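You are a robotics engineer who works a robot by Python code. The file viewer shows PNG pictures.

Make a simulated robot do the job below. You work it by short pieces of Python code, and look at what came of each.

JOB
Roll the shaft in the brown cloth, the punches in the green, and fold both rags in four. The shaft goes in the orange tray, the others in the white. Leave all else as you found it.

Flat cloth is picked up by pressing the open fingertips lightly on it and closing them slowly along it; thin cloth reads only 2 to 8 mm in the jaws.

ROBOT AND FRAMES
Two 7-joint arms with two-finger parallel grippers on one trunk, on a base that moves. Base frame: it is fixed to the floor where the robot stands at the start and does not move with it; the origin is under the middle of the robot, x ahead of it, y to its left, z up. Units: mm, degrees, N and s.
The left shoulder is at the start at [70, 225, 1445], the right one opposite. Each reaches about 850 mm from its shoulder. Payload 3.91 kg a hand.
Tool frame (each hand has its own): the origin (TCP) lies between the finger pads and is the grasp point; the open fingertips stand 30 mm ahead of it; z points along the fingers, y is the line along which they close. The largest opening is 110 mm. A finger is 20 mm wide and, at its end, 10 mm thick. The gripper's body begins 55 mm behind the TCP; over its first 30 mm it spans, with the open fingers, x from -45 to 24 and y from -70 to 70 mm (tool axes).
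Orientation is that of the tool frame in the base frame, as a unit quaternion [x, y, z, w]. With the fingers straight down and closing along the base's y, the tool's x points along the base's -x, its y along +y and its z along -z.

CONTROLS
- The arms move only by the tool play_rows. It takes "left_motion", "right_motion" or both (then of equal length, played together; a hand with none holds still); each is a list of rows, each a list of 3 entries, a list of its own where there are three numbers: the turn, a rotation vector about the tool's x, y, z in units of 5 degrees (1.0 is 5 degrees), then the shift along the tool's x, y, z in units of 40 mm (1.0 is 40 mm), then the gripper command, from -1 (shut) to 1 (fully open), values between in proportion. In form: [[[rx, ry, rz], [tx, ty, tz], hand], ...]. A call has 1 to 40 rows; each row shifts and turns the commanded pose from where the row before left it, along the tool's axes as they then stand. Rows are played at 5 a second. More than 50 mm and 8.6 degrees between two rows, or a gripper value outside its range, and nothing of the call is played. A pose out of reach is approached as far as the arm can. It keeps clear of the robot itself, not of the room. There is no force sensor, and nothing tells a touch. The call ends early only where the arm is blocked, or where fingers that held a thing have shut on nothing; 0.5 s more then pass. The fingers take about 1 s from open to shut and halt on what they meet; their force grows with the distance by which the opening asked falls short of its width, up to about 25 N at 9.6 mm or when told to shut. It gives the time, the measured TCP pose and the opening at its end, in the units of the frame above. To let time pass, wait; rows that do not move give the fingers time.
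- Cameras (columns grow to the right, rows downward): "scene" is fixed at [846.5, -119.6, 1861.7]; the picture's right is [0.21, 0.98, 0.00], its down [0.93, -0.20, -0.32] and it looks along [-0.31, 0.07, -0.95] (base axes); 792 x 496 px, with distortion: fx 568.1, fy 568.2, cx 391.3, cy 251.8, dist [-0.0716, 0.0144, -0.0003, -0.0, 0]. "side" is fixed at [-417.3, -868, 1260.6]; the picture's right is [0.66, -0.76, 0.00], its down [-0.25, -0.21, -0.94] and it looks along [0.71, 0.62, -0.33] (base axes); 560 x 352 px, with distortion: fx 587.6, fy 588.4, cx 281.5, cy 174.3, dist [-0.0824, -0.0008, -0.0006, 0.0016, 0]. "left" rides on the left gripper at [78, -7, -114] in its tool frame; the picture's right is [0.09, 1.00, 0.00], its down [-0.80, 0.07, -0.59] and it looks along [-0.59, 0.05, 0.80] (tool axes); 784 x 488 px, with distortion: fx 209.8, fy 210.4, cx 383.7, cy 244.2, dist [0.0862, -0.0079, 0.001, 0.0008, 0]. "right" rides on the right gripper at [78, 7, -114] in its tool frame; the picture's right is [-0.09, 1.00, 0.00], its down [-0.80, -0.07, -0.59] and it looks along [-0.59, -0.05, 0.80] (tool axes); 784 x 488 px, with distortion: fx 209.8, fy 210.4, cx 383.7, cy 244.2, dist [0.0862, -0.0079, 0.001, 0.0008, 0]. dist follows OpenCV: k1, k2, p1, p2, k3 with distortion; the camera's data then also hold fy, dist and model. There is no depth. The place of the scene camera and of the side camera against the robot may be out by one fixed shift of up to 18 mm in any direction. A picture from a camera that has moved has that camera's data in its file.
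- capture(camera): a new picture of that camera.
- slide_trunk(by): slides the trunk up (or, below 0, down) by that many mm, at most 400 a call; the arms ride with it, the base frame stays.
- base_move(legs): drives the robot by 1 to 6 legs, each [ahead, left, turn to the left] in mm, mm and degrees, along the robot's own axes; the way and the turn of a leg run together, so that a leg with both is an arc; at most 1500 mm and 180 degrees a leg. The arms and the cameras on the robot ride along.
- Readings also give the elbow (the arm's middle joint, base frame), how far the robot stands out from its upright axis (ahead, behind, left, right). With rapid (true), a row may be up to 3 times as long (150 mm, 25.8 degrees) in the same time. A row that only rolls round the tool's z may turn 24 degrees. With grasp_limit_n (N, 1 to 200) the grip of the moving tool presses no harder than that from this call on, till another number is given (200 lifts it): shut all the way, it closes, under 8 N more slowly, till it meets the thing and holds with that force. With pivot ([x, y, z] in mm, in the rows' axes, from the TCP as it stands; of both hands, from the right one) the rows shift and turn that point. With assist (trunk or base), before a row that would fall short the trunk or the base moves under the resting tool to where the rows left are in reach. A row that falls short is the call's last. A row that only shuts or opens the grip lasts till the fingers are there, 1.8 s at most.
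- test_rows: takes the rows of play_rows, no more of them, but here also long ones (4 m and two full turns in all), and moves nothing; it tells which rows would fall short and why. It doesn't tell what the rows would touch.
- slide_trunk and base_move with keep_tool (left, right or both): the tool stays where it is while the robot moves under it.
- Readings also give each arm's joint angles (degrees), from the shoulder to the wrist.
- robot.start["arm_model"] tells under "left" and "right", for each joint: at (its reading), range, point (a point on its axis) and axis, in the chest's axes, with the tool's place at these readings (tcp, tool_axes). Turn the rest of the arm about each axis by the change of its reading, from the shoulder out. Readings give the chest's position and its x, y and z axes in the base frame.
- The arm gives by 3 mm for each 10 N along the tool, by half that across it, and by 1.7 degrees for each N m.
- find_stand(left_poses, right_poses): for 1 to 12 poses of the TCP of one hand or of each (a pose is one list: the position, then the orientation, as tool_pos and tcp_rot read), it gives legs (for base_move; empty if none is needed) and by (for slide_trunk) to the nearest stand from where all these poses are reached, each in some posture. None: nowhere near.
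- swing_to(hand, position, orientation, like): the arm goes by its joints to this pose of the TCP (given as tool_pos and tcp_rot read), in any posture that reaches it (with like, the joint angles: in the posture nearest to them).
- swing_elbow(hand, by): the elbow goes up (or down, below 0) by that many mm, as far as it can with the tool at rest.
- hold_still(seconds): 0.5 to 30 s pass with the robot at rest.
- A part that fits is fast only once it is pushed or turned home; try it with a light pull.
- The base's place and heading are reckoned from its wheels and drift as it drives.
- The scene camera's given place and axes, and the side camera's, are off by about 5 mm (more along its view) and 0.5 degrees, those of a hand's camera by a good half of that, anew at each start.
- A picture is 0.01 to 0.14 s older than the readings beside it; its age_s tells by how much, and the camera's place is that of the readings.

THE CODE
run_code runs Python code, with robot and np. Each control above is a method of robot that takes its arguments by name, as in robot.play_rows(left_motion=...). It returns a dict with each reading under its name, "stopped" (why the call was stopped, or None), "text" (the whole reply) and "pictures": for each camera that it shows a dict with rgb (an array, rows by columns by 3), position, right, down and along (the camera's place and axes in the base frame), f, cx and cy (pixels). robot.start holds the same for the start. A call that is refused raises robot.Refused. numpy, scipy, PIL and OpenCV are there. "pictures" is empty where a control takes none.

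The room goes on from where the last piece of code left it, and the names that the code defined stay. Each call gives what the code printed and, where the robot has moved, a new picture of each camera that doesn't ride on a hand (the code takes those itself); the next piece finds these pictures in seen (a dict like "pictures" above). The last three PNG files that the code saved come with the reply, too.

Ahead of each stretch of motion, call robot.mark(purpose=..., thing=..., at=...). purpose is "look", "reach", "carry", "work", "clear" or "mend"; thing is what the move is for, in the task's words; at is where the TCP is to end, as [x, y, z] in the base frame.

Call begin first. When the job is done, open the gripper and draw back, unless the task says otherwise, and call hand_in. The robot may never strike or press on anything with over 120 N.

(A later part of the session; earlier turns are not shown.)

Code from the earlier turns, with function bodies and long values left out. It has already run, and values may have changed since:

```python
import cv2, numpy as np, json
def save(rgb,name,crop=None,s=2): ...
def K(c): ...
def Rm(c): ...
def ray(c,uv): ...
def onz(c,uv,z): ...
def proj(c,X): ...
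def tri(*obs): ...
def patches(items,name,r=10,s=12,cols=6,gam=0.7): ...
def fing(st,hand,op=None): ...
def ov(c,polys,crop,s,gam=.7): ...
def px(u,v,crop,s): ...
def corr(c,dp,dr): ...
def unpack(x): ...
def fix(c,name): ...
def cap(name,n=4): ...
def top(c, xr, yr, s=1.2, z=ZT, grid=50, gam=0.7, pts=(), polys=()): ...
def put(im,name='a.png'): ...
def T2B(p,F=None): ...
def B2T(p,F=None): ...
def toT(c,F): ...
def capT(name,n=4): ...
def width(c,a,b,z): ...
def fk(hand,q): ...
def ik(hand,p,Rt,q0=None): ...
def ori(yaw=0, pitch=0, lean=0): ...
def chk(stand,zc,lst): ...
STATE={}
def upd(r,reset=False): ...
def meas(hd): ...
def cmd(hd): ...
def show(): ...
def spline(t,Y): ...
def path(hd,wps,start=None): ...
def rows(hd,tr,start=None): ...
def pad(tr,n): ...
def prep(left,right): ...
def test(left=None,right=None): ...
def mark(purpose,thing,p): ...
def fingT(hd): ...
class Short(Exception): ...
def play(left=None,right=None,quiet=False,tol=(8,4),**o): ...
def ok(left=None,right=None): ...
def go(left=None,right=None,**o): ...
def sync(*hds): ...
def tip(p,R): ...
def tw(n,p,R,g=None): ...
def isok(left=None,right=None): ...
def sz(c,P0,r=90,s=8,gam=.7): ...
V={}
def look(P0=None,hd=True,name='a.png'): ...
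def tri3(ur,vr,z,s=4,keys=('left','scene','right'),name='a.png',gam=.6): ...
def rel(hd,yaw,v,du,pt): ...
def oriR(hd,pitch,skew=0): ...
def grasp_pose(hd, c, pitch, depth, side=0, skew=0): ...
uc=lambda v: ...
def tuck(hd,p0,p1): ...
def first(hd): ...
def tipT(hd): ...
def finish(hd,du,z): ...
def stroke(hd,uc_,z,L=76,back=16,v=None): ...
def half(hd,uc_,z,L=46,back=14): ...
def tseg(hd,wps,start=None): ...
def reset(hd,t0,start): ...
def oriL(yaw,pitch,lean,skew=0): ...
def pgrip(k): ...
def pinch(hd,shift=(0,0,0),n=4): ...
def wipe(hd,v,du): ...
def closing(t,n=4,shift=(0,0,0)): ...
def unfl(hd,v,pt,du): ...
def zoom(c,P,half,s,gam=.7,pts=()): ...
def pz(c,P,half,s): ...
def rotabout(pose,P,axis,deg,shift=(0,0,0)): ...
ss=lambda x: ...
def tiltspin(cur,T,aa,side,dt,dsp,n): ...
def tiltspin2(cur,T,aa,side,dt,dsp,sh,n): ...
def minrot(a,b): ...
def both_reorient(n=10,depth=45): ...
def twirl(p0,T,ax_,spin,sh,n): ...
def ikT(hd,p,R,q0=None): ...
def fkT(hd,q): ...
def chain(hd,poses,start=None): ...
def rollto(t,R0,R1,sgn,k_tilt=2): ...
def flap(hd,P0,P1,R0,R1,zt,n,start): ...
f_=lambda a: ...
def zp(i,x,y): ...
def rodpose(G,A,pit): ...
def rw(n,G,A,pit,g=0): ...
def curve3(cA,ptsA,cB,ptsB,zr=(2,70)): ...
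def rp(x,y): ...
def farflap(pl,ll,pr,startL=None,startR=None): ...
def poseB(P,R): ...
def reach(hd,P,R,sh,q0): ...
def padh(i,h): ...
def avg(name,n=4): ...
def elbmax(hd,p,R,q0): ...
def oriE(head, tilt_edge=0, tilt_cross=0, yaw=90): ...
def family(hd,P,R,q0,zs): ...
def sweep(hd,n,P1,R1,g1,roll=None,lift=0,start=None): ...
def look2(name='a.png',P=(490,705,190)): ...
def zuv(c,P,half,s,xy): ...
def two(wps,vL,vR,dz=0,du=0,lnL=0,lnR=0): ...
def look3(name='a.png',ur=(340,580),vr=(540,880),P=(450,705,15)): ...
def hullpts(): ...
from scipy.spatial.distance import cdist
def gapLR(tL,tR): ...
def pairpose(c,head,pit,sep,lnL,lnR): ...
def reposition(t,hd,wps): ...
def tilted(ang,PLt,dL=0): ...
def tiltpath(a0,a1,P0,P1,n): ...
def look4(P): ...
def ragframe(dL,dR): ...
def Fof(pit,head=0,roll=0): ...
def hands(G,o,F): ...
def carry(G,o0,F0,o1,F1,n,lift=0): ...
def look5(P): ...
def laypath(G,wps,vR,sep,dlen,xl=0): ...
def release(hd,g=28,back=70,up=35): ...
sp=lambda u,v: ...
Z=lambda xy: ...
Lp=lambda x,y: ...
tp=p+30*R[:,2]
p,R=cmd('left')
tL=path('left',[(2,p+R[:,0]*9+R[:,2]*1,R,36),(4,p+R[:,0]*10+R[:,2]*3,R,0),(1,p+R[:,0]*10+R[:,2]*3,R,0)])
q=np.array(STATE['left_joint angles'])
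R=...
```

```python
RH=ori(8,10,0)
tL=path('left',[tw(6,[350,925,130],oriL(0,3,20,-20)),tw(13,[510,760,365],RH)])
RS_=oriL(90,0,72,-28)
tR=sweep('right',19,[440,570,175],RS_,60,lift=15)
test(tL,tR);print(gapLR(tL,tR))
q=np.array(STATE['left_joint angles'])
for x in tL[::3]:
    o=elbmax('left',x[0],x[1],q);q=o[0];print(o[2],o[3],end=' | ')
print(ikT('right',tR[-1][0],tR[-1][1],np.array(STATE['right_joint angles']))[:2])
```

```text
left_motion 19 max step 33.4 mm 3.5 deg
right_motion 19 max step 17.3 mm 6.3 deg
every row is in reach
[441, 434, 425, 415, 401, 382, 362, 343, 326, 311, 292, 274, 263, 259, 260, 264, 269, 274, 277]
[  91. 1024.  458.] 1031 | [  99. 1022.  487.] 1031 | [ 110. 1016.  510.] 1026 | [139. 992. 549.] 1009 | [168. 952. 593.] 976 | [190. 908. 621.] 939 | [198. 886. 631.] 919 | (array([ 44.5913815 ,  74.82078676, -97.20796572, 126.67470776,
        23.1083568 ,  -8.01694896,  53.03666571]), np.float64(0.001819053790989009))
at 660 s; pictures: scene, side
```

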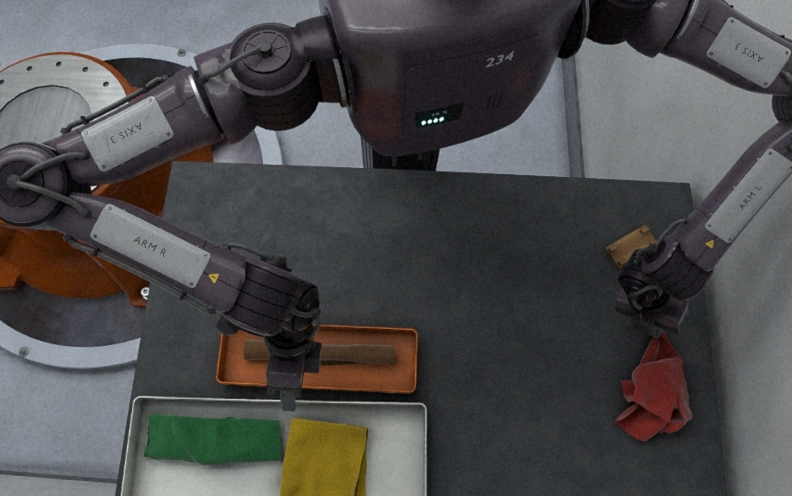

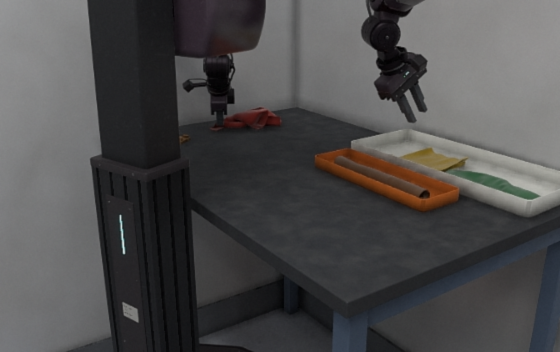

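```python
mark('work','red rag',tL[-1][0])
go(tL,tR)
def look6(P=(510,760,190)):
    for k in('scene','side','left','right'): V[k]=capT(k)
    a=zoom(V['side'],P,(50,80),5.5,gam=.6)
    r=cv2.rotate(ov(V['right'],[],(264,60,524,420),2.44,gam=.6),cv2.ROTATE_180)
    l=ov(V['left'],[],(300,80,470,270),2.3,gam=.6);s=zoom(V['scene'],P,(65,70),3,gam=.6)
    c=np.vstack([l[:,:390],s[:,:390]]);h=880
    put(np.hstack([padh(a,h),padh(r,h),padh(c,h)]),'a.png')
look6()
```

```text
rows 19 took 4.7
t 664.8 stopped None chest z 1286.1
left [506.9 758.6 393.8] -cmd [ 2.1 -1.4 -0.7] [ 0.1  0.1 -0.1] open 2.1 q [127, 12, -117, 77, -72, 33, 142] elb [184. 874. 659.]
right [425.8 544.2 185. ] -cmd [-0.8 -0.6  0.7] [ 0.2  0.  -0.1] open 60.5 q [67, 73, -123, 128, 30, -10, 55] elb [303.  91. 436.]
at 667 s; pictures: scene, side, a.png
```

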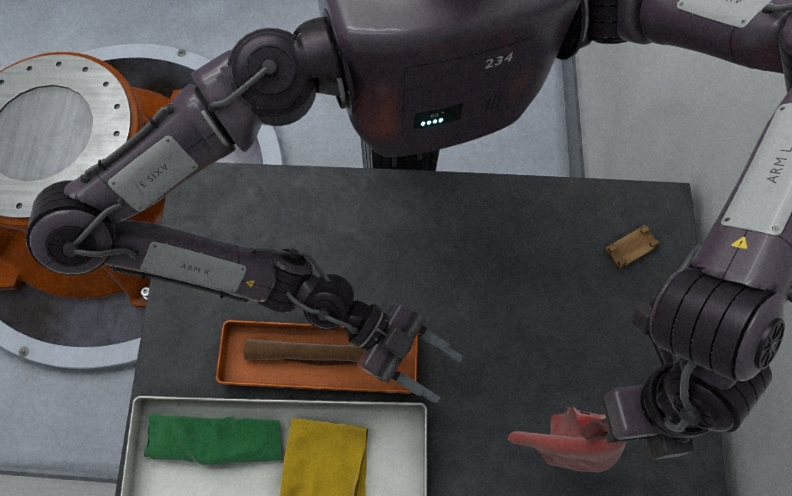

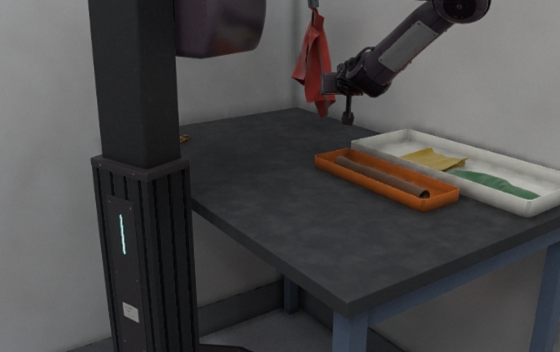

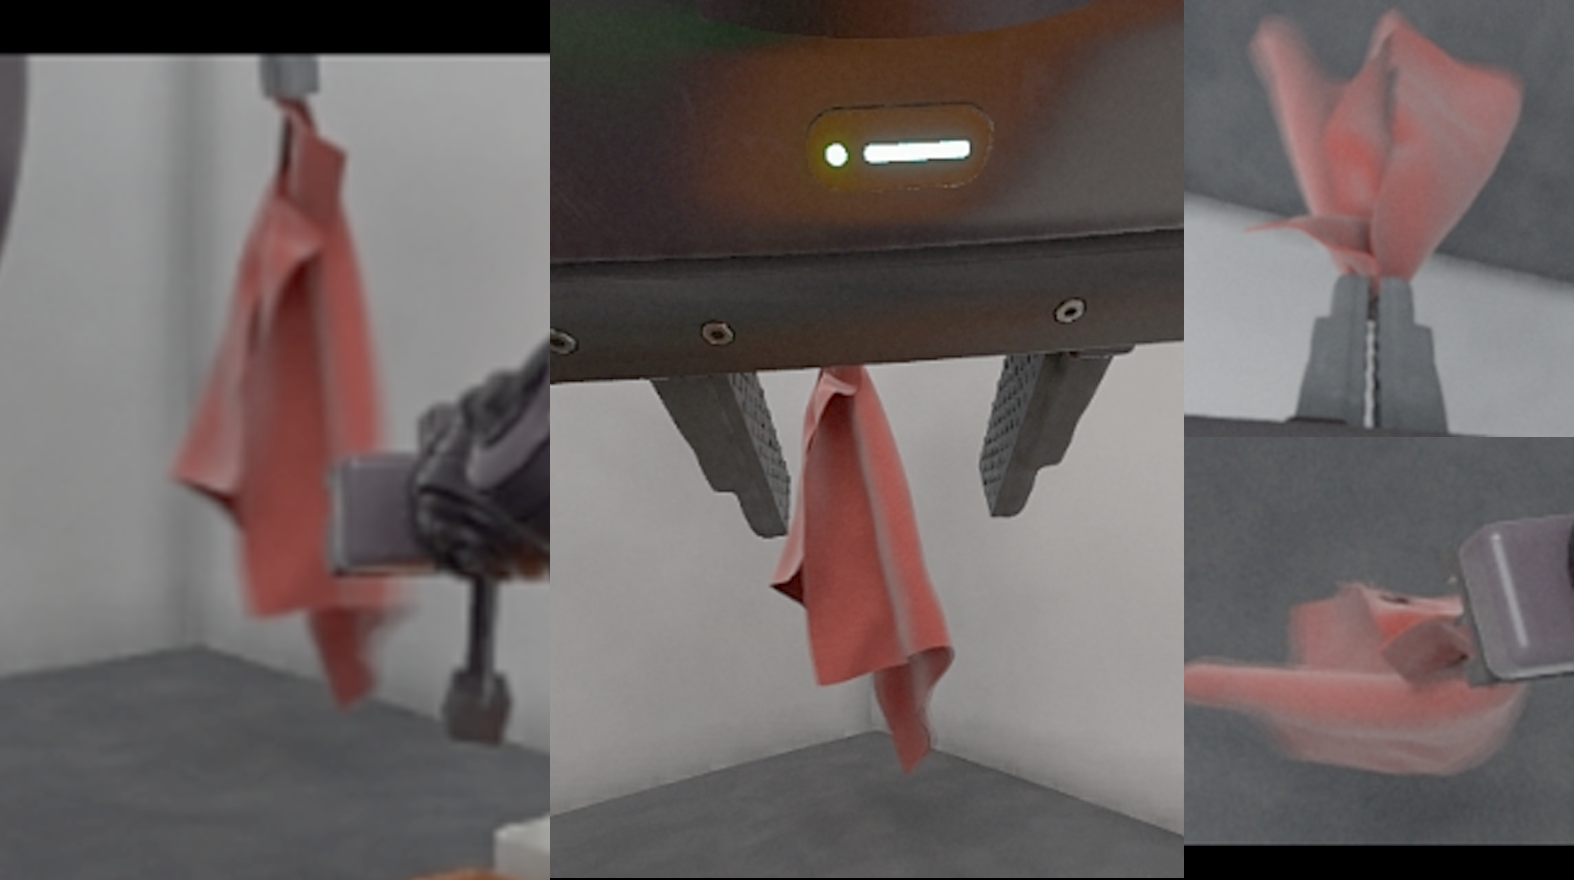

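```python
r=robot.hold_still(seconds=2.5);upd(r)
def look7(P=(510,760,190),n=2):
    for k in('side','right','left','scene'): V[k]=capT(k,n)
    a=zoom(V['side'],P,(45,80),6,gam=.6)
    r=cv2.rotate(ov(V['right'],[],(324,90,464,290),4.8,gam=.6),cv2.ROTATE_180)
    l=ov(V['left'],[],(310,70,460,240),2.6,gam=.6);s=zoom(V['scene'],P,(65,70),3,gam=.6)
    c=np.vstack([l[:,:390],s[:,:390]]);h=960
    put(np.hstack([padh(a,h),padh(r,h),padh(c,h)]),'a.png')
look7()
```

```text
at 672 s; pictures: scene, side, a.png
```

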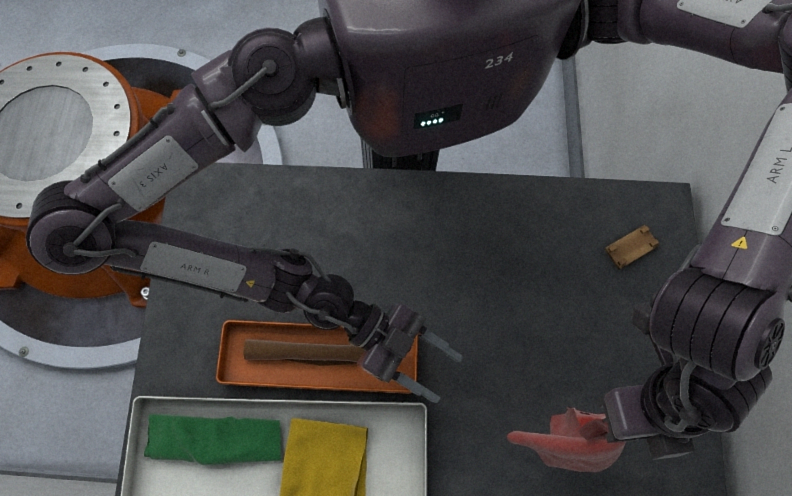

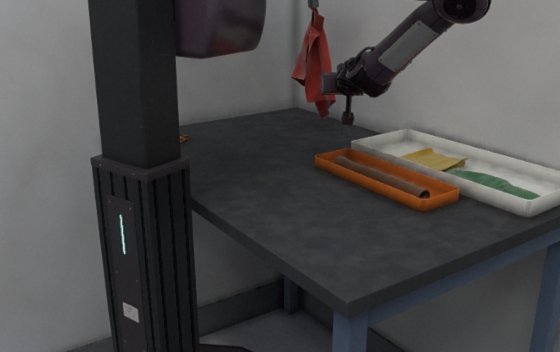

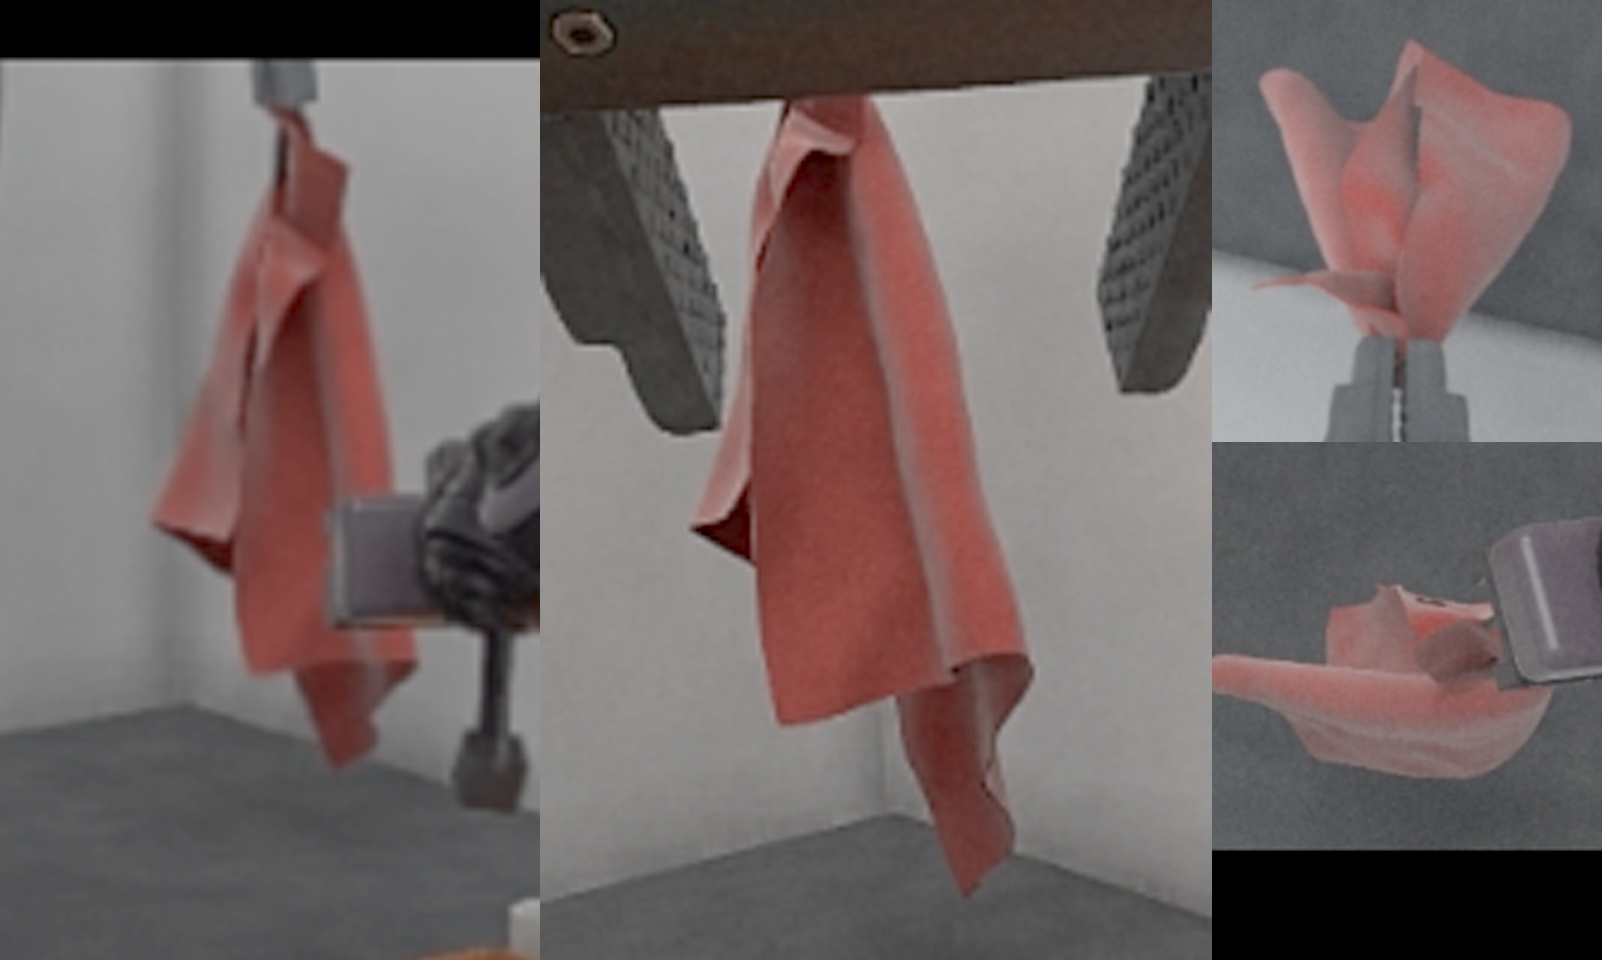

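```python
P0=(510,760,190)
Rp=lambda X,Y:(324+(672-(X-540))/4.8-.5,90+(960-Y)/4.8-.5)
Sp=lambda X,Y:zuv(V['side'],P0,(45,80),6,(X,Y))
Cp=lambda X,Y:zuv(V['scene'],P0,(65,70),3,(X-1212,Y-442))
Lp=lambda X,Y:(310+(X-1212)/2.6,70+Y/2.6)
print('R',tri((V['right'],Rp(780,722)),(V['side'],Sp(248,675)),(V['scene'],Cp(1331,610))))
print('Q',tri((V['right'],Rp(693,527)),(V['side'],Sp(152,520)),(V['left'],Lp(1412,42))))
print('low',tri((V['right'],Rp(968,895)),(V['side'],Sp(340,770))))
print('fold',tri((V['right'],Rp(1010,654)),(V['side'],Sp(405,657)),(V['left'],Lp(1272,72))))
print('R edge end',tri((V['right'],Rp(948,680)),(V['scene'],Cp(1328,660))))
print('P2',tri((V['side'],Sp(349,167)),(V['left'],Lp(1253,289))))
print('lip',tri((V['right'],Rp(852,152)),(V['side'],Sp(325,265)),(V['scene'],Cp(1380,585))))
for X,Y in[(756,565),(750,450),(755,290)]:
    print([np.round(onz(V['right'],Rp(X,Y),z)) for z in (150,180,210,240,270)])
```

```text
R (array([484.3, 746.3, 103.8]), [1.6, 0.6, 1.3])
Q (array([460. , 759.5, 170.5]), [8.9, 19.0, 17.2])
low (array([543.7, 749.7,  48.4]), [0.5, 0.5])
fold (array([517.3, 673.6, 119.7]), [1.2, 2.4, 3.5])
R edge end (array([521.8, 735. , 111.7]), [11.4, 11.4])
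P2 (array([512.7, 711.6, 338.3]), [0.0, 0.0])
lip (array([495.6, 714.6, 287.2]), [12.9, 9.9, 13.3])
[array([549., 938., 150.]), array([1857., 4427.,  180.]), array([3165., 7915.,  210.]), array([ 4473., 11404.,   240.]), array([ 5781., 14893.,   270.])]
[array([372., 467., 150.]), array([466., 721., 180.]), array([561., 975., 210.]), array([ 655., 1228.,  240.]), array([ 749., 1482.,  270.])]
[array([364., 446., 150.]), array([404., 550., 180.]), array([444., 655., 210.]), array([484., 760., 240.]), array([525., 864., 270.])]
at 672 s; pictures: none, as the robot has not moved
```

```python
RP=oriL(90,0,52,0);PP=np.array([511,730,328.]);zp=RP[:,2]
tR=path('right',[tw(10,PP-zp*75,RP,44),tw(3,PP-zp*32,RP,40)])
test(None,tR)
HP2=np.array([[x,y,z] for x in np.linspace(-24,24,3) for y in np.linspace(-70,70,8) for z in(-55,-85,-110)]+[[-45,y,z] for y in(-30,0,30) for z in(-62,-85,-110,-125)]+[[40*np.cos(a),40*np.sin(a),z] for a in np.linspace(0,6.28,12) for z in(-125,-150,-180)]+[[x,y,z] for x in(-10,10) for y in(-15,15) for z in(30,10,-10,-30)],float)
pl,Rl_=cmd('left')
print([int(cdist(HP2@Rl_.T+pl,HP2@R.T+p).min()) for p,R,g in tR+[(tip(PP,RP),RP,0)]])
```

```text
right_motion 13 max step 32.7 mm 4.7 deg
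every row is in reach
[238, 218, 194, 169, 144, 122, 102, 85, 68, 59, 49, 33, 28, 23]
at 672 s; pictures: scene, side
```

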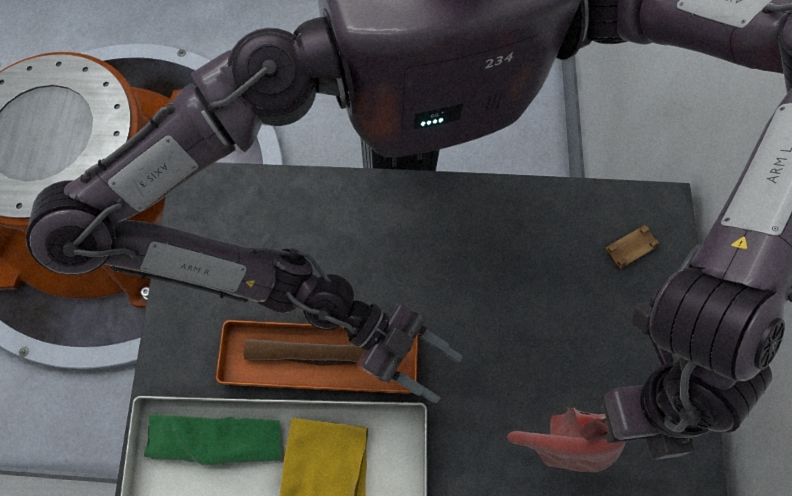

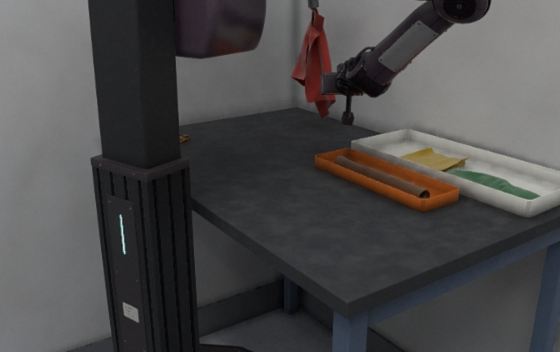

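```python
mark('reach','red rag',tip(PP,RP))
go(None,tR)
def look8(P,n=2):
    for k in('side','right','left','scene'): V[k]=capT(k,n)
    a=zoom(V['side'],P,(34,34),8,gam=.6)
    r=cv2.rotate(ov(V['right'],[],(314,110,474,270),3.4,gam=.6),cv2.ROTATE_180)
    l=ov(V['left'],[],(290,110,450,270),3.4,gam=.6);s=zoom(V['scene'],P,(68,68),4,gam=.6)
    put(np.vstack([np.hstack([a,r]),np.hstack([l,s])]),'a.png')
look8((510,725,320))
```

```text
rows 13 took 3.1
t 674.7 stopped None chest z 1287.0
left [505.9 759.5 394. ] -cmd [ 1.1 -0.5 -0.5] [ 0.1  0.1 -0.1] open 2.1 q [127, 12, -117, 77, -72, 32, 142] elb [183. 875. 660.]
right [510.9 679.3 367.7] -cmd [-0.1 -1.9  1.5] [ 0.4  0.2 -0.1] open 40.5 q [105, 48, -101, 104, -34, 17, 89] elb [392. 201. 538.]
at 675 s; pictures: scene, side, a.png
```

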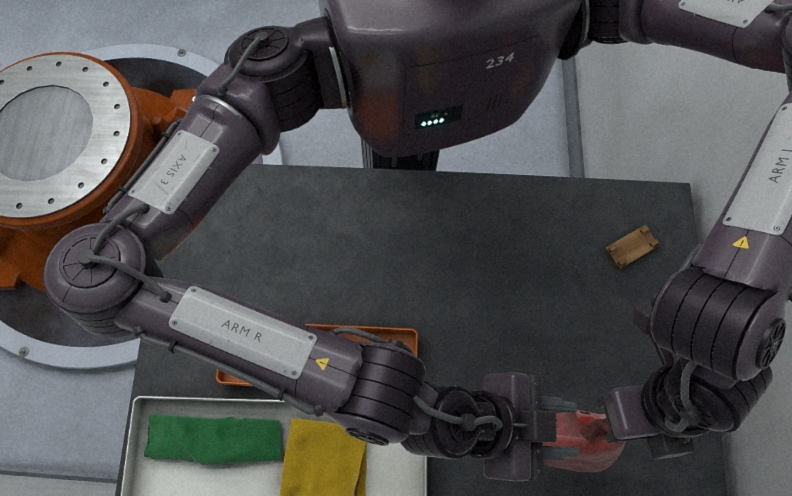

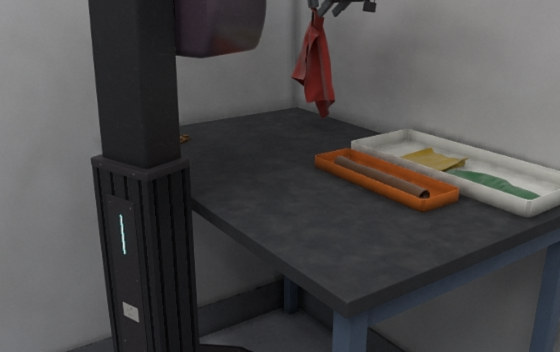

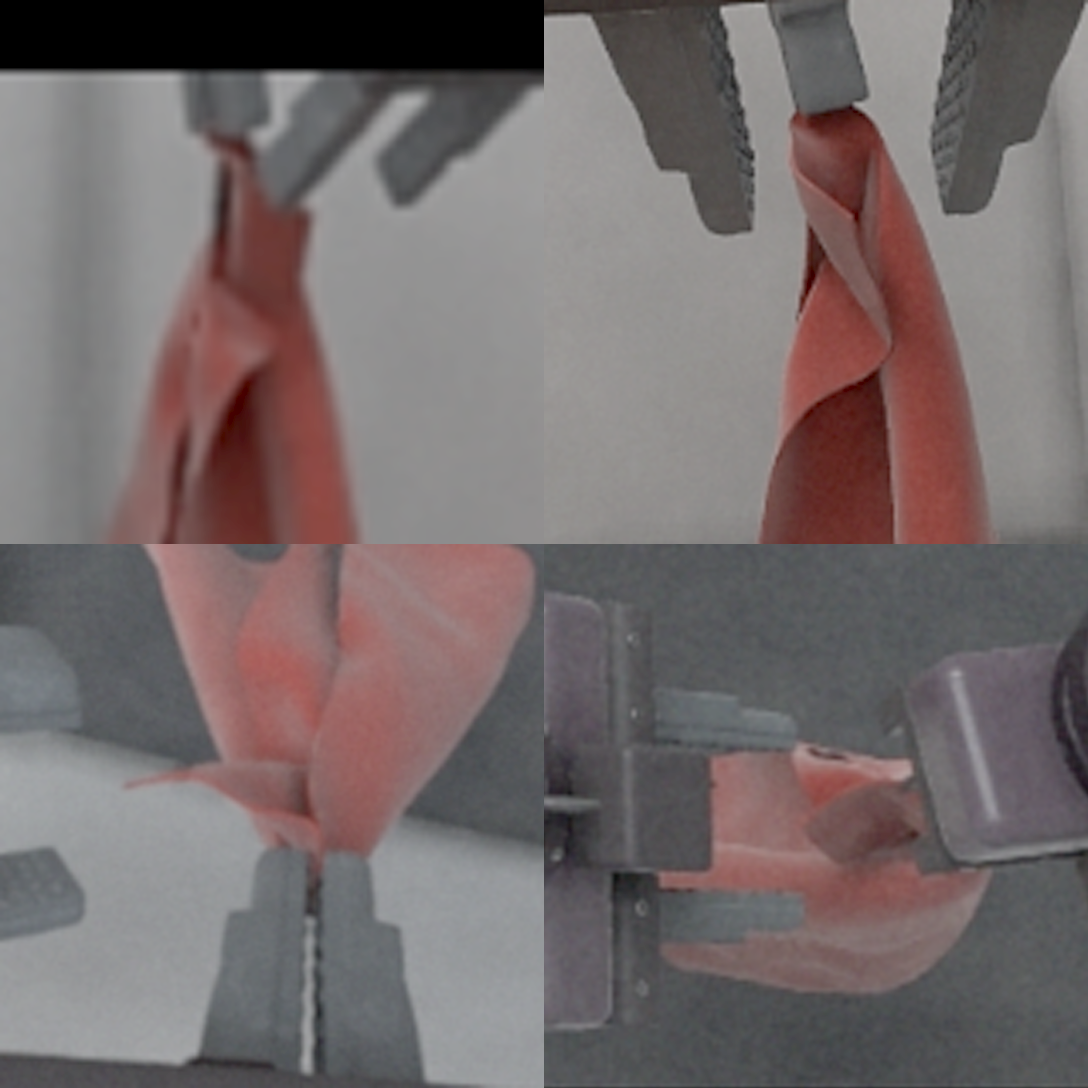

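```python
P0=(510,725,320)
Rp=lambda X,Y:(314+(544-(X-544))/3.4-.5,110+(544-Y)/3.4-.5)
Lp=lambda X,Y:(290+(X+.5)/3.4-.5,110+(Y-544+.5)/3.4-.5)
Sp=lambda X,Y:zuv(V['side'],P0,(34,34),8,(X,Y));Cp=lambda X,Y:zuv(V['scene'],P0,(68,68),4,(X-544,Y-544))
p,R=meas('right');tp=p+30*R[:,2]
X=tri((V['right'],Rp(857,218)),(V['left'],Lp(125,787)));print('corner',X,np.round((X[0]-tp)@R,1))
print(tri((V['right'],Rp(857,218)),(V['side'],Sp(311,210)),(V['scene'],Cp(806,828))))
E1=curve3(V['right'],[Rp(830,197),Rp(800,172),Rp(793,125)],V['left'],[Lp(125,787),Lp(190,780),Lp(250,805),Lp(300,818),Lp(318,835),Lp(316,860)],zr=(300,375))
print(E1,np.round((E1[:,:3]-tp)@R,1))
E2=curve3(V['right'],[Rp(863,255),Rp(877,300),Rp(890,345)],V['side'],[Sp(311,210),Sp(305,260),Sp(298,295),Sp(285,320),Sp(272,345)],zr=(260,345))
print(E2,np.round((E2[:,:3]-tp)@R,1))
```

```text
corner (array([512.6, 712.7, 339.1]), [0.2, 0.2]) [ 2.2 -1.7 13.9]
(array([513.2, 714.3, 339.3]), [0.6, 0.5, 0.3])
[[5.069e+02 7.356e+02 3.408e+02 1.000e-01]
 [4.995e+02 7.284e+02 3.492e+02 1.100e+00]
 [4.978e+02 7.547e+02 3.598e+02 2.000e-01]] [[-13.1   4.   31. ]
 [-15.3  11.4  20.2]
 [-39.7  13.2  34.6]]
[[5.137e+02 7.164e+02 3.292e+02 1.000e-01]
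 [5.166e+02 7.224e+02 3.160e+02 1.000e-01]
 [5.203e+02 7.382e+02 2.982e+02 0.000e+00]] [[ 7.8 -2.9 22.9]
 [14.6 -5.8 35.7]
 [19.  -9.5 59.1]]
at 675 s; pictures: none, as the robot has not moved
```

```python
p,R=cmd('right');p1=p+R@np.array([-1.5,1,36])
tR=path('right',[(4,p1,R,32),(4,p1,R,0),(1,p1,R,0)])
go(None,tR)
look8((510,725,320))
```

```text
rows 9 took 4.1
t 678.8 stopped None chest z 1287.0
left [506.2 759.7 393.7] -cmd [ 1.4 -0.3 -0.8] [ 0.1  0.1 -0.1] open 2.1 q [127, 12, -117, 77, -72, 32, 142] elb [184. 876. 660.]
right [510.2 709.4 346.5] -cmd [ 0.2 -1.1  1.3] [ 0.4  0.3 -0.1] open 2.1 q [101, 42, -101, 101, -32, 14, 89] elb [404. 227. 530.]
at 679 s; pictures: scene, side, a.png
```

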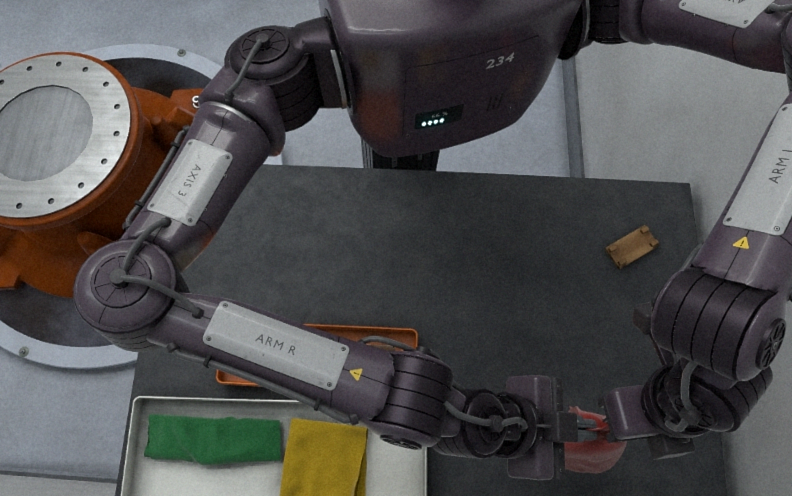

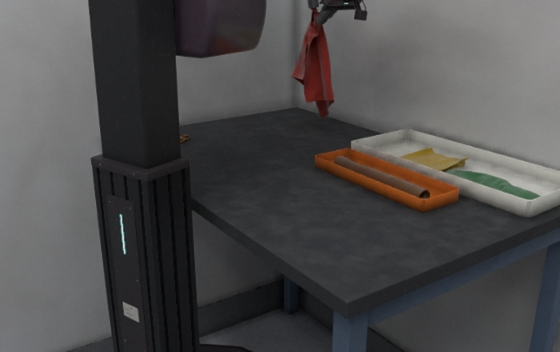

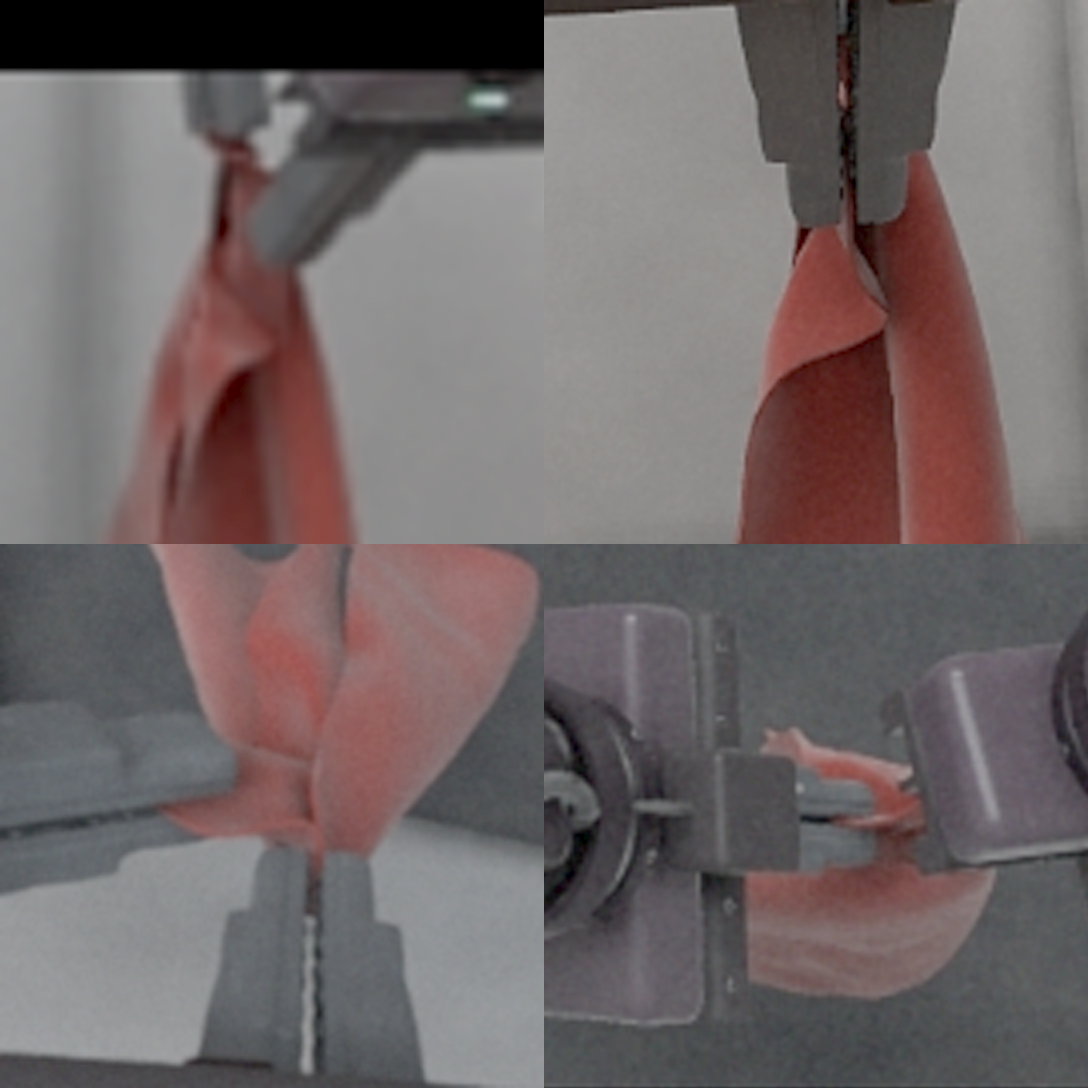

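```python
pl,Rl_=cmd('left');pr,Rr_=cmd('right')
a=path('left',[(3,pl+np.array([0,8,0]),Rl_,24),(3,pl+np.array([-8,45,10]),Rl_,40)])
RSL=oriL(-90,0,-70,32)
tL=a+sweep('left',19,[445,745,195],RSL,56,start=a[-1])
RHR=oriL(90,0,18,30)
b=[(pr,Rr_,0)]*4
tR=b+sweep('right',21,[540,585,420],RHR,0,start=b[-1])
test(tL,tR)
print([int(cdist(HP2@x[1].T+x[0],HP2@y[1].T+y[0]).min()) for x,y in zip(tL,tR)])
q=np.array(STATE['left_joint angles'])
for x in tL[::3]:
    o=elbmax('left',x[0],x[1],q);q=o[0];print(o[2],o[3],end=' | ')
print(q)
```

```text
left_motion 25 max step 17.9 mm 7.0 deg
right_motion 25 max step 12.3 mm 3.2 deg
every row is in reach
[21, 24, 27, 34, 49, 57, 58, 60, 64, 69, 77, 88, 92, 101, 118, 140, 165, 187, 209, 230, 246, 259, 269, 276, 278]
[187. 876. 657.] 931 | [179. 881. 664.] 942 | [163. 891. 674.] 959 | [138. 908. 684.] 990 | [110. 932. 684.] 1022 | [ 91. 987. 630.] 1039 | [  82. 1018.  571.] 1043 | [  88. 1025.  527.] 1041 | [  92. 1026.  507.] 1038 | [ 100.   49. -144.  100.   23.   28.   78.]
at 679 s; pictures: scene, side
```

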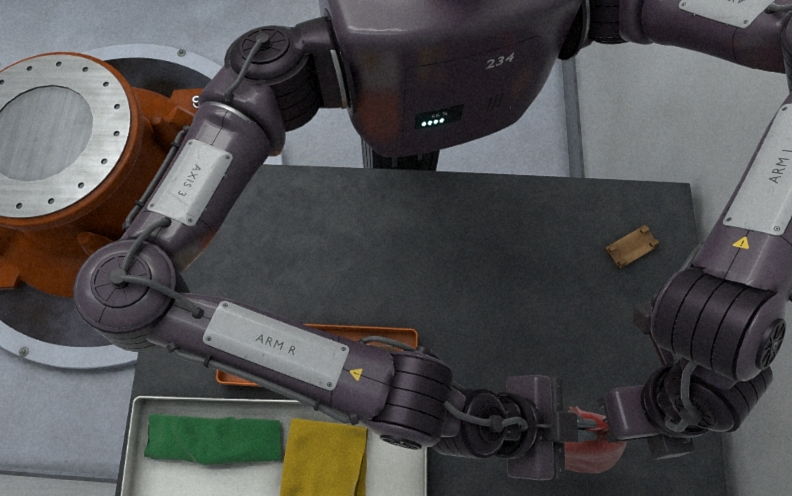

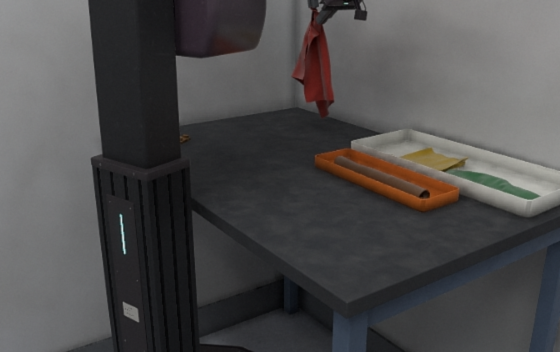

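```python
tL=a+sweep('left',19,[478,712,195],RSL,56,start=a[-1])
tR=b+sweep('right',21,[552,565,425],RHR,0,start=b[-1])
print([int(cdist(HP2@x[1].T+x[0],HP2@y[1].T+y[0]).min()) for x,y in zip(tL,tR)])
q=np.array(STATE['left_joint angles']);mx=0
for x in tL:
    o=elbmax('left',x[0],x[1],q);q=o[0];mx=max(mx,o[3])
print(mx);assert mx<1032
mark('work','red rag',tR[-1][0])
go(tL,tR)
r=robot.hold_still(seconds=2);upd(r)
def look9(P,n=2,other='left'):
    for k in('side','right','left','scene'): V[k]=capT(k,n)
    hold='right' if other=='left' else 'left'
    a=zoom(V['side'],P,(45,80),6,gam=.6)
    r=cv2.rotate(ov(V[other],[],(314,70,454,270),4.8,gam=.6),cv2.ROTATE_180)
    l=ov(V[hold],[],(310,70,460,240),2.6,gam=.6);s=zoom(V['scene'],P,(65,70),3,gam=.6)
    c=np.vstack([l[:,:390],s[:,:390]]);h=960
    put(np.hstack([padh(a,h),padh(r,h),padh(c,h)]),'a.png')
look9((552,575,220))
```

```text
[21, 24, 27, 34, 49, 58, 59, 61, 65, 69, 77, 84, 87, 94, 109, 129, 153, 175, 196, 217, 236, 251, 261, 267, 269]
1034
Traceback (most recent call last):
  File "code287", line 7, in <module>
    print(mx);assert mx<1032
                     ^^^^^^^
AssertionError
at 679 s; pictures: none, as the robot has not moved
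```

```python
mark('work','red rag',tR[-1][0])
go(tL,tR)
r=robot.hold_still(seconds=2);upd(r)
def look9(P,n=2,other='left'):
    for k in('side','right','left','scene'): V[k]=capT(k,n)
    hold='right' if other=='left' else 'left'
    a=zoom(V['side'],P,(45,80),6,gam=.6)
    r=cv2.rotate(ov(V[other],[],(314,70,454,270),4.8,gam=.6),cv2.ROTATE_180)
    l=ov(V[hold],[],(310,70,460,240),2.6,gam=.6);s=zoom(V['scene'],P,(65,70),3,gam=.6)
    c=np.vstack([l[:,:390],s[:,:390]]);h=960
    put(np.hstack([padh(a,h),padh(r,h),padh(c,h)]),'a.png')
look9((552,575,220))
```

```text
rows 25 took 6.1
t 684.9 stopped None chest z 1285.9
left [464.6 735.2 205. ] -cmd [ 1.5 -0.7 -0.3] [0.2 0.1 0.1] open 54.3 q [86, 50, -121, 97, 7, 26, 72] elb [  93. 1024.  463.]
right [555.7 554.6 453.7] -cmd [-1.  -2.4  0.2] [ 0.3  0.2 -0.4] open 1.8 q [137, 25, -129, 75, -72, 59, 39] elb [349. 287. 680.]
at 688 s; pictures: scene, side, a.png
```

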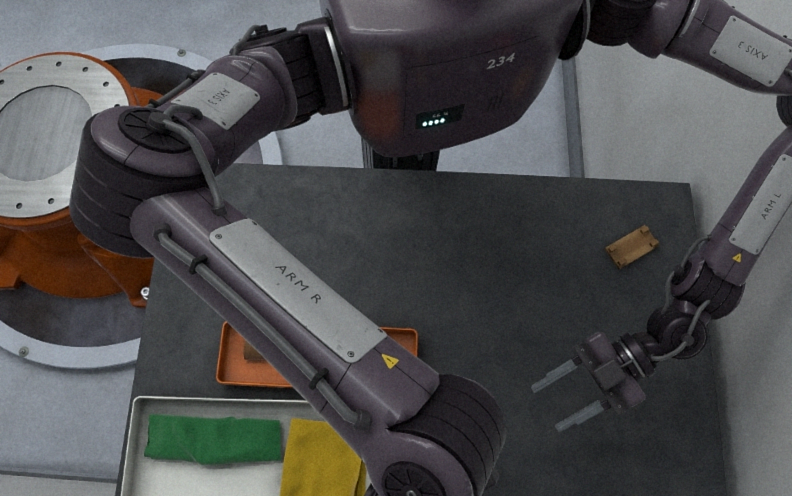

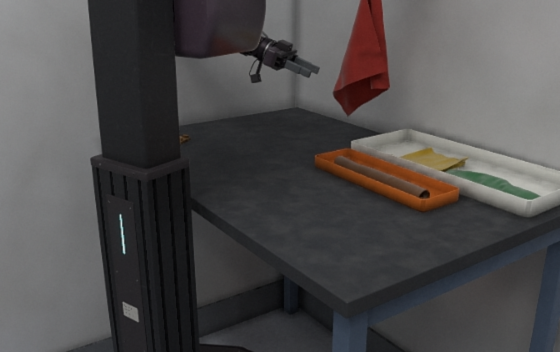

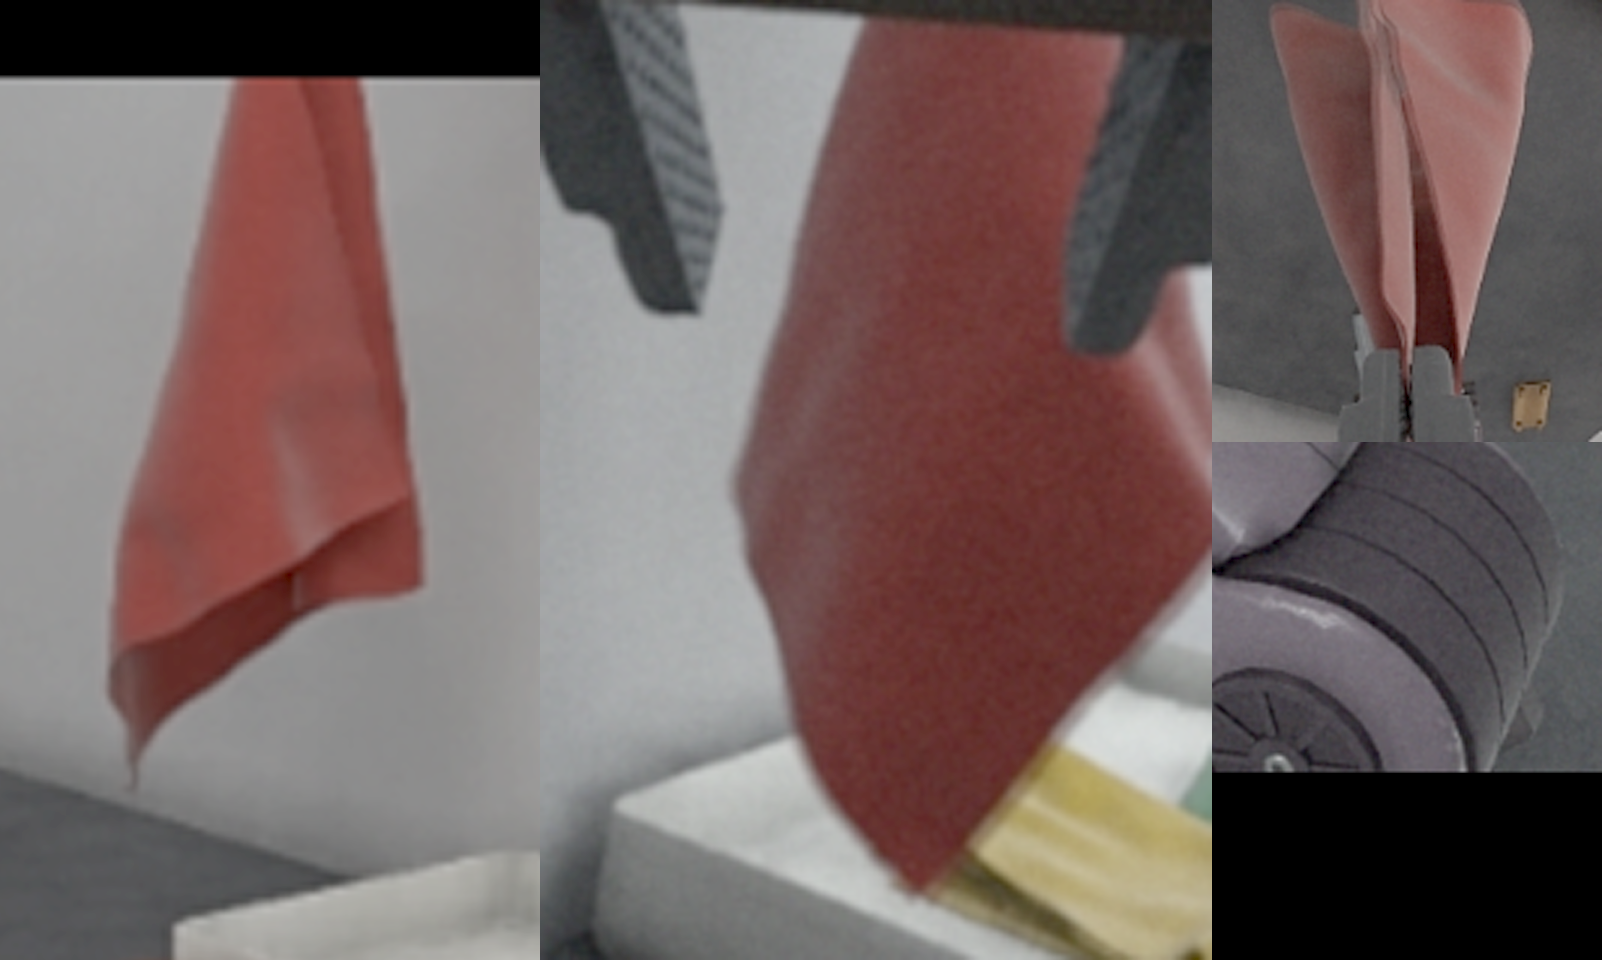

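```python
a=ov(V['right'],[],(320,40,450,230),5,gam=.6);b=cv2.rotate(ov(V['left'],[],(270,60,450,270),4.5,gam=.6),cv2.ROTATE_180)
put(np.hstack([a,padh(b,a.shape[0])]),'a.png')
```

```text
at 688 s; pictures: a.png
```

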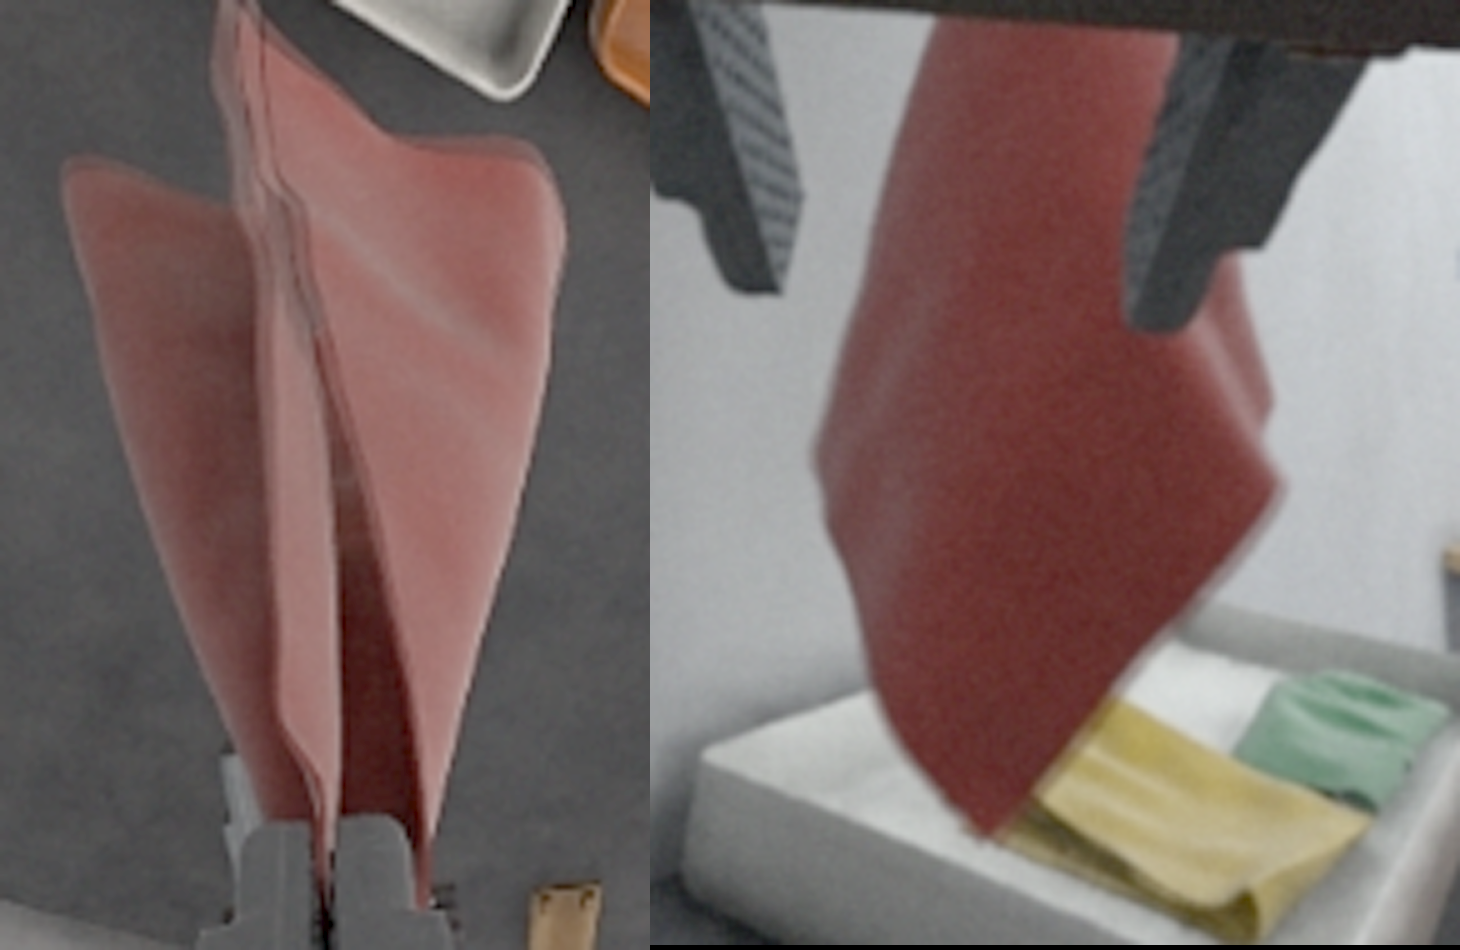

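```python
for rot in(-128,-120,-112):
    RHR2=oriL(90,0,12,30+rot)
    tR=sweep('right',20,[595,635,425],RHR2,0,roll=+1)
    RSL2=oriL(-90,0,-72,80)
    tL=sweep('left',20,[425,660,205],RSL2,44)
    o=isok(tL,tR);print(rot,o)
    if o: break
test(tL,tR)
print([round(np.degrees(np.arctan2(x[1][1,0],x[1][0,0]))) for x in tR][::3],np.round(RSL2[:,2],2))
print([int(cdist(HP2@x[1].T+x[0],HP2@y[1].T+y[0]).min()) for x,y in zip(tL,tR)])
q=np.array(STATE['left_joint angles']);mx=0
for x in tL:
    o=elbmax('left',x[0],x[1],q);q=o[0];mx=max(mx,o[3])
print(mx,q)
```

```text
-128 True
left_motion 20 max step 7.3 mm 3.6 deg
right_motion 20 max step 6.4 mm 9.7 deg
every row is in reach
[-61, -74, -96, -124, -152, -175, 173] [ 0.94 -0.17 -0.31]
[269, 268, 265, 263, 260, 258, 256, 254, 253, 251, 250, 250, 250, 251, 253, 255, 258, 259, 261, 261]
1035 [  50.   45. -105.  126.   46.  -43.   40.]
at 691 s; pictures: scene, side
```

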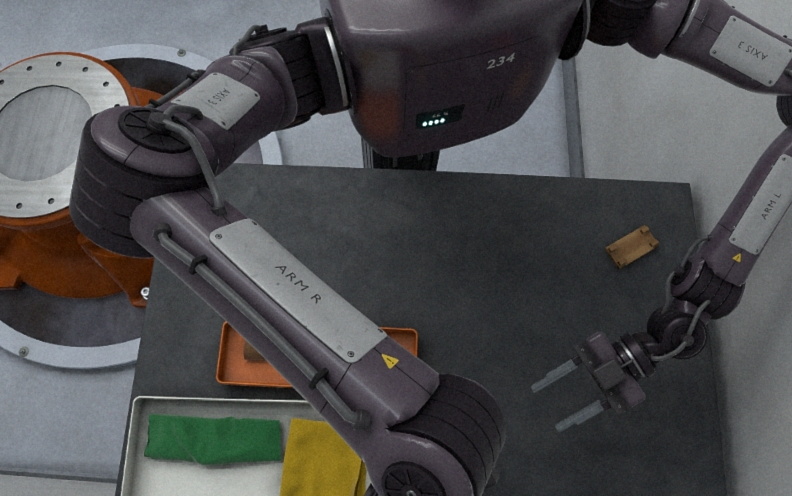

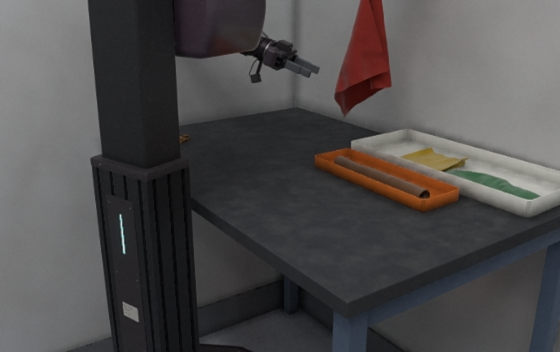

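```python
print(len(tL),len(tR))
show()
```

```text
20 20
t 687.0 stopped None chest z 1285.9
left [464.6 735.5 204.7] -cmd [ 1.5 -0.4 -0.6] [0.1 0.1 0.1] open 54.3 q [86, 50, -121, 97, 7, 26, 72] elb [  93. 1024.  463.]
right [555.7 554.8 453.7] -cmd [-0.9 -2.2  0.2] [ 0.3  0.2 -0.4] open 1.8 q [137, 25, -129, 75, -72, 59, 39] elb [349. 287. 680.]
at 691 s; pictures: none, as the robot has not moved
```

```python
print(tL[-1][0],tR[-1][0], gapLR(tL,tR))
mark('reach','red rag',[455,660,200])
go(tL,tR,rapid=True)
r=robot.hold_still(seconds=2);upd(r)
show()
look9([560,635,250])
put(ov(V['side'],[],(100,0,460,300),3,gam=.6),'b.png')
```

```text
[396.90176508 664.95447693 214.27050983] [588.82335074 635.86807144 454.34442802] [327, 323, 317, 310, 303, 297, 291, 287, 285, 279, 275, 273, 273, 276, 280, 285, 285, 284, 283, 283]
rows 20 took 8.9
t 695.9 stopped None chest z 1286.6
left [397.7 665.2 213.7] -cmd [ 0.8  0.3 -0.6] [ 0.3 -0.1 -0.1] open 44.4 q [65, 41, -121, 126, 53, -47, 46] elb [107. 995. 378.]
right [587.5 634.7 455.2] -cmd [-1.3 -1.2  0.9] [ 0.2 -0.  -0.3] open 1.8 q [132, 1, -127, 58, -83, 41, 165] elb [338. 413. 678.]
t 698.0 stopped None chest z 1286.6
left [397.8 665.2 213.7] -cmd [ 0.9  0.3 -0.6] [ 0.2 -0.1 -0.2] open 44.4 q [65, 42, -121, 126, 53, -47, 46] elb [107. 995. 378.]
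right [587.6 634.6 455.2] -cmd [-1.2 -1.3  0.9] [ 0.2 -0.  -0.3] open 1.8 q [132, 1, -127, 58, -83, 41, 165] elb [339. 414. 677.]
at 699 s; pictures: scene, side, a.png, b.png
```

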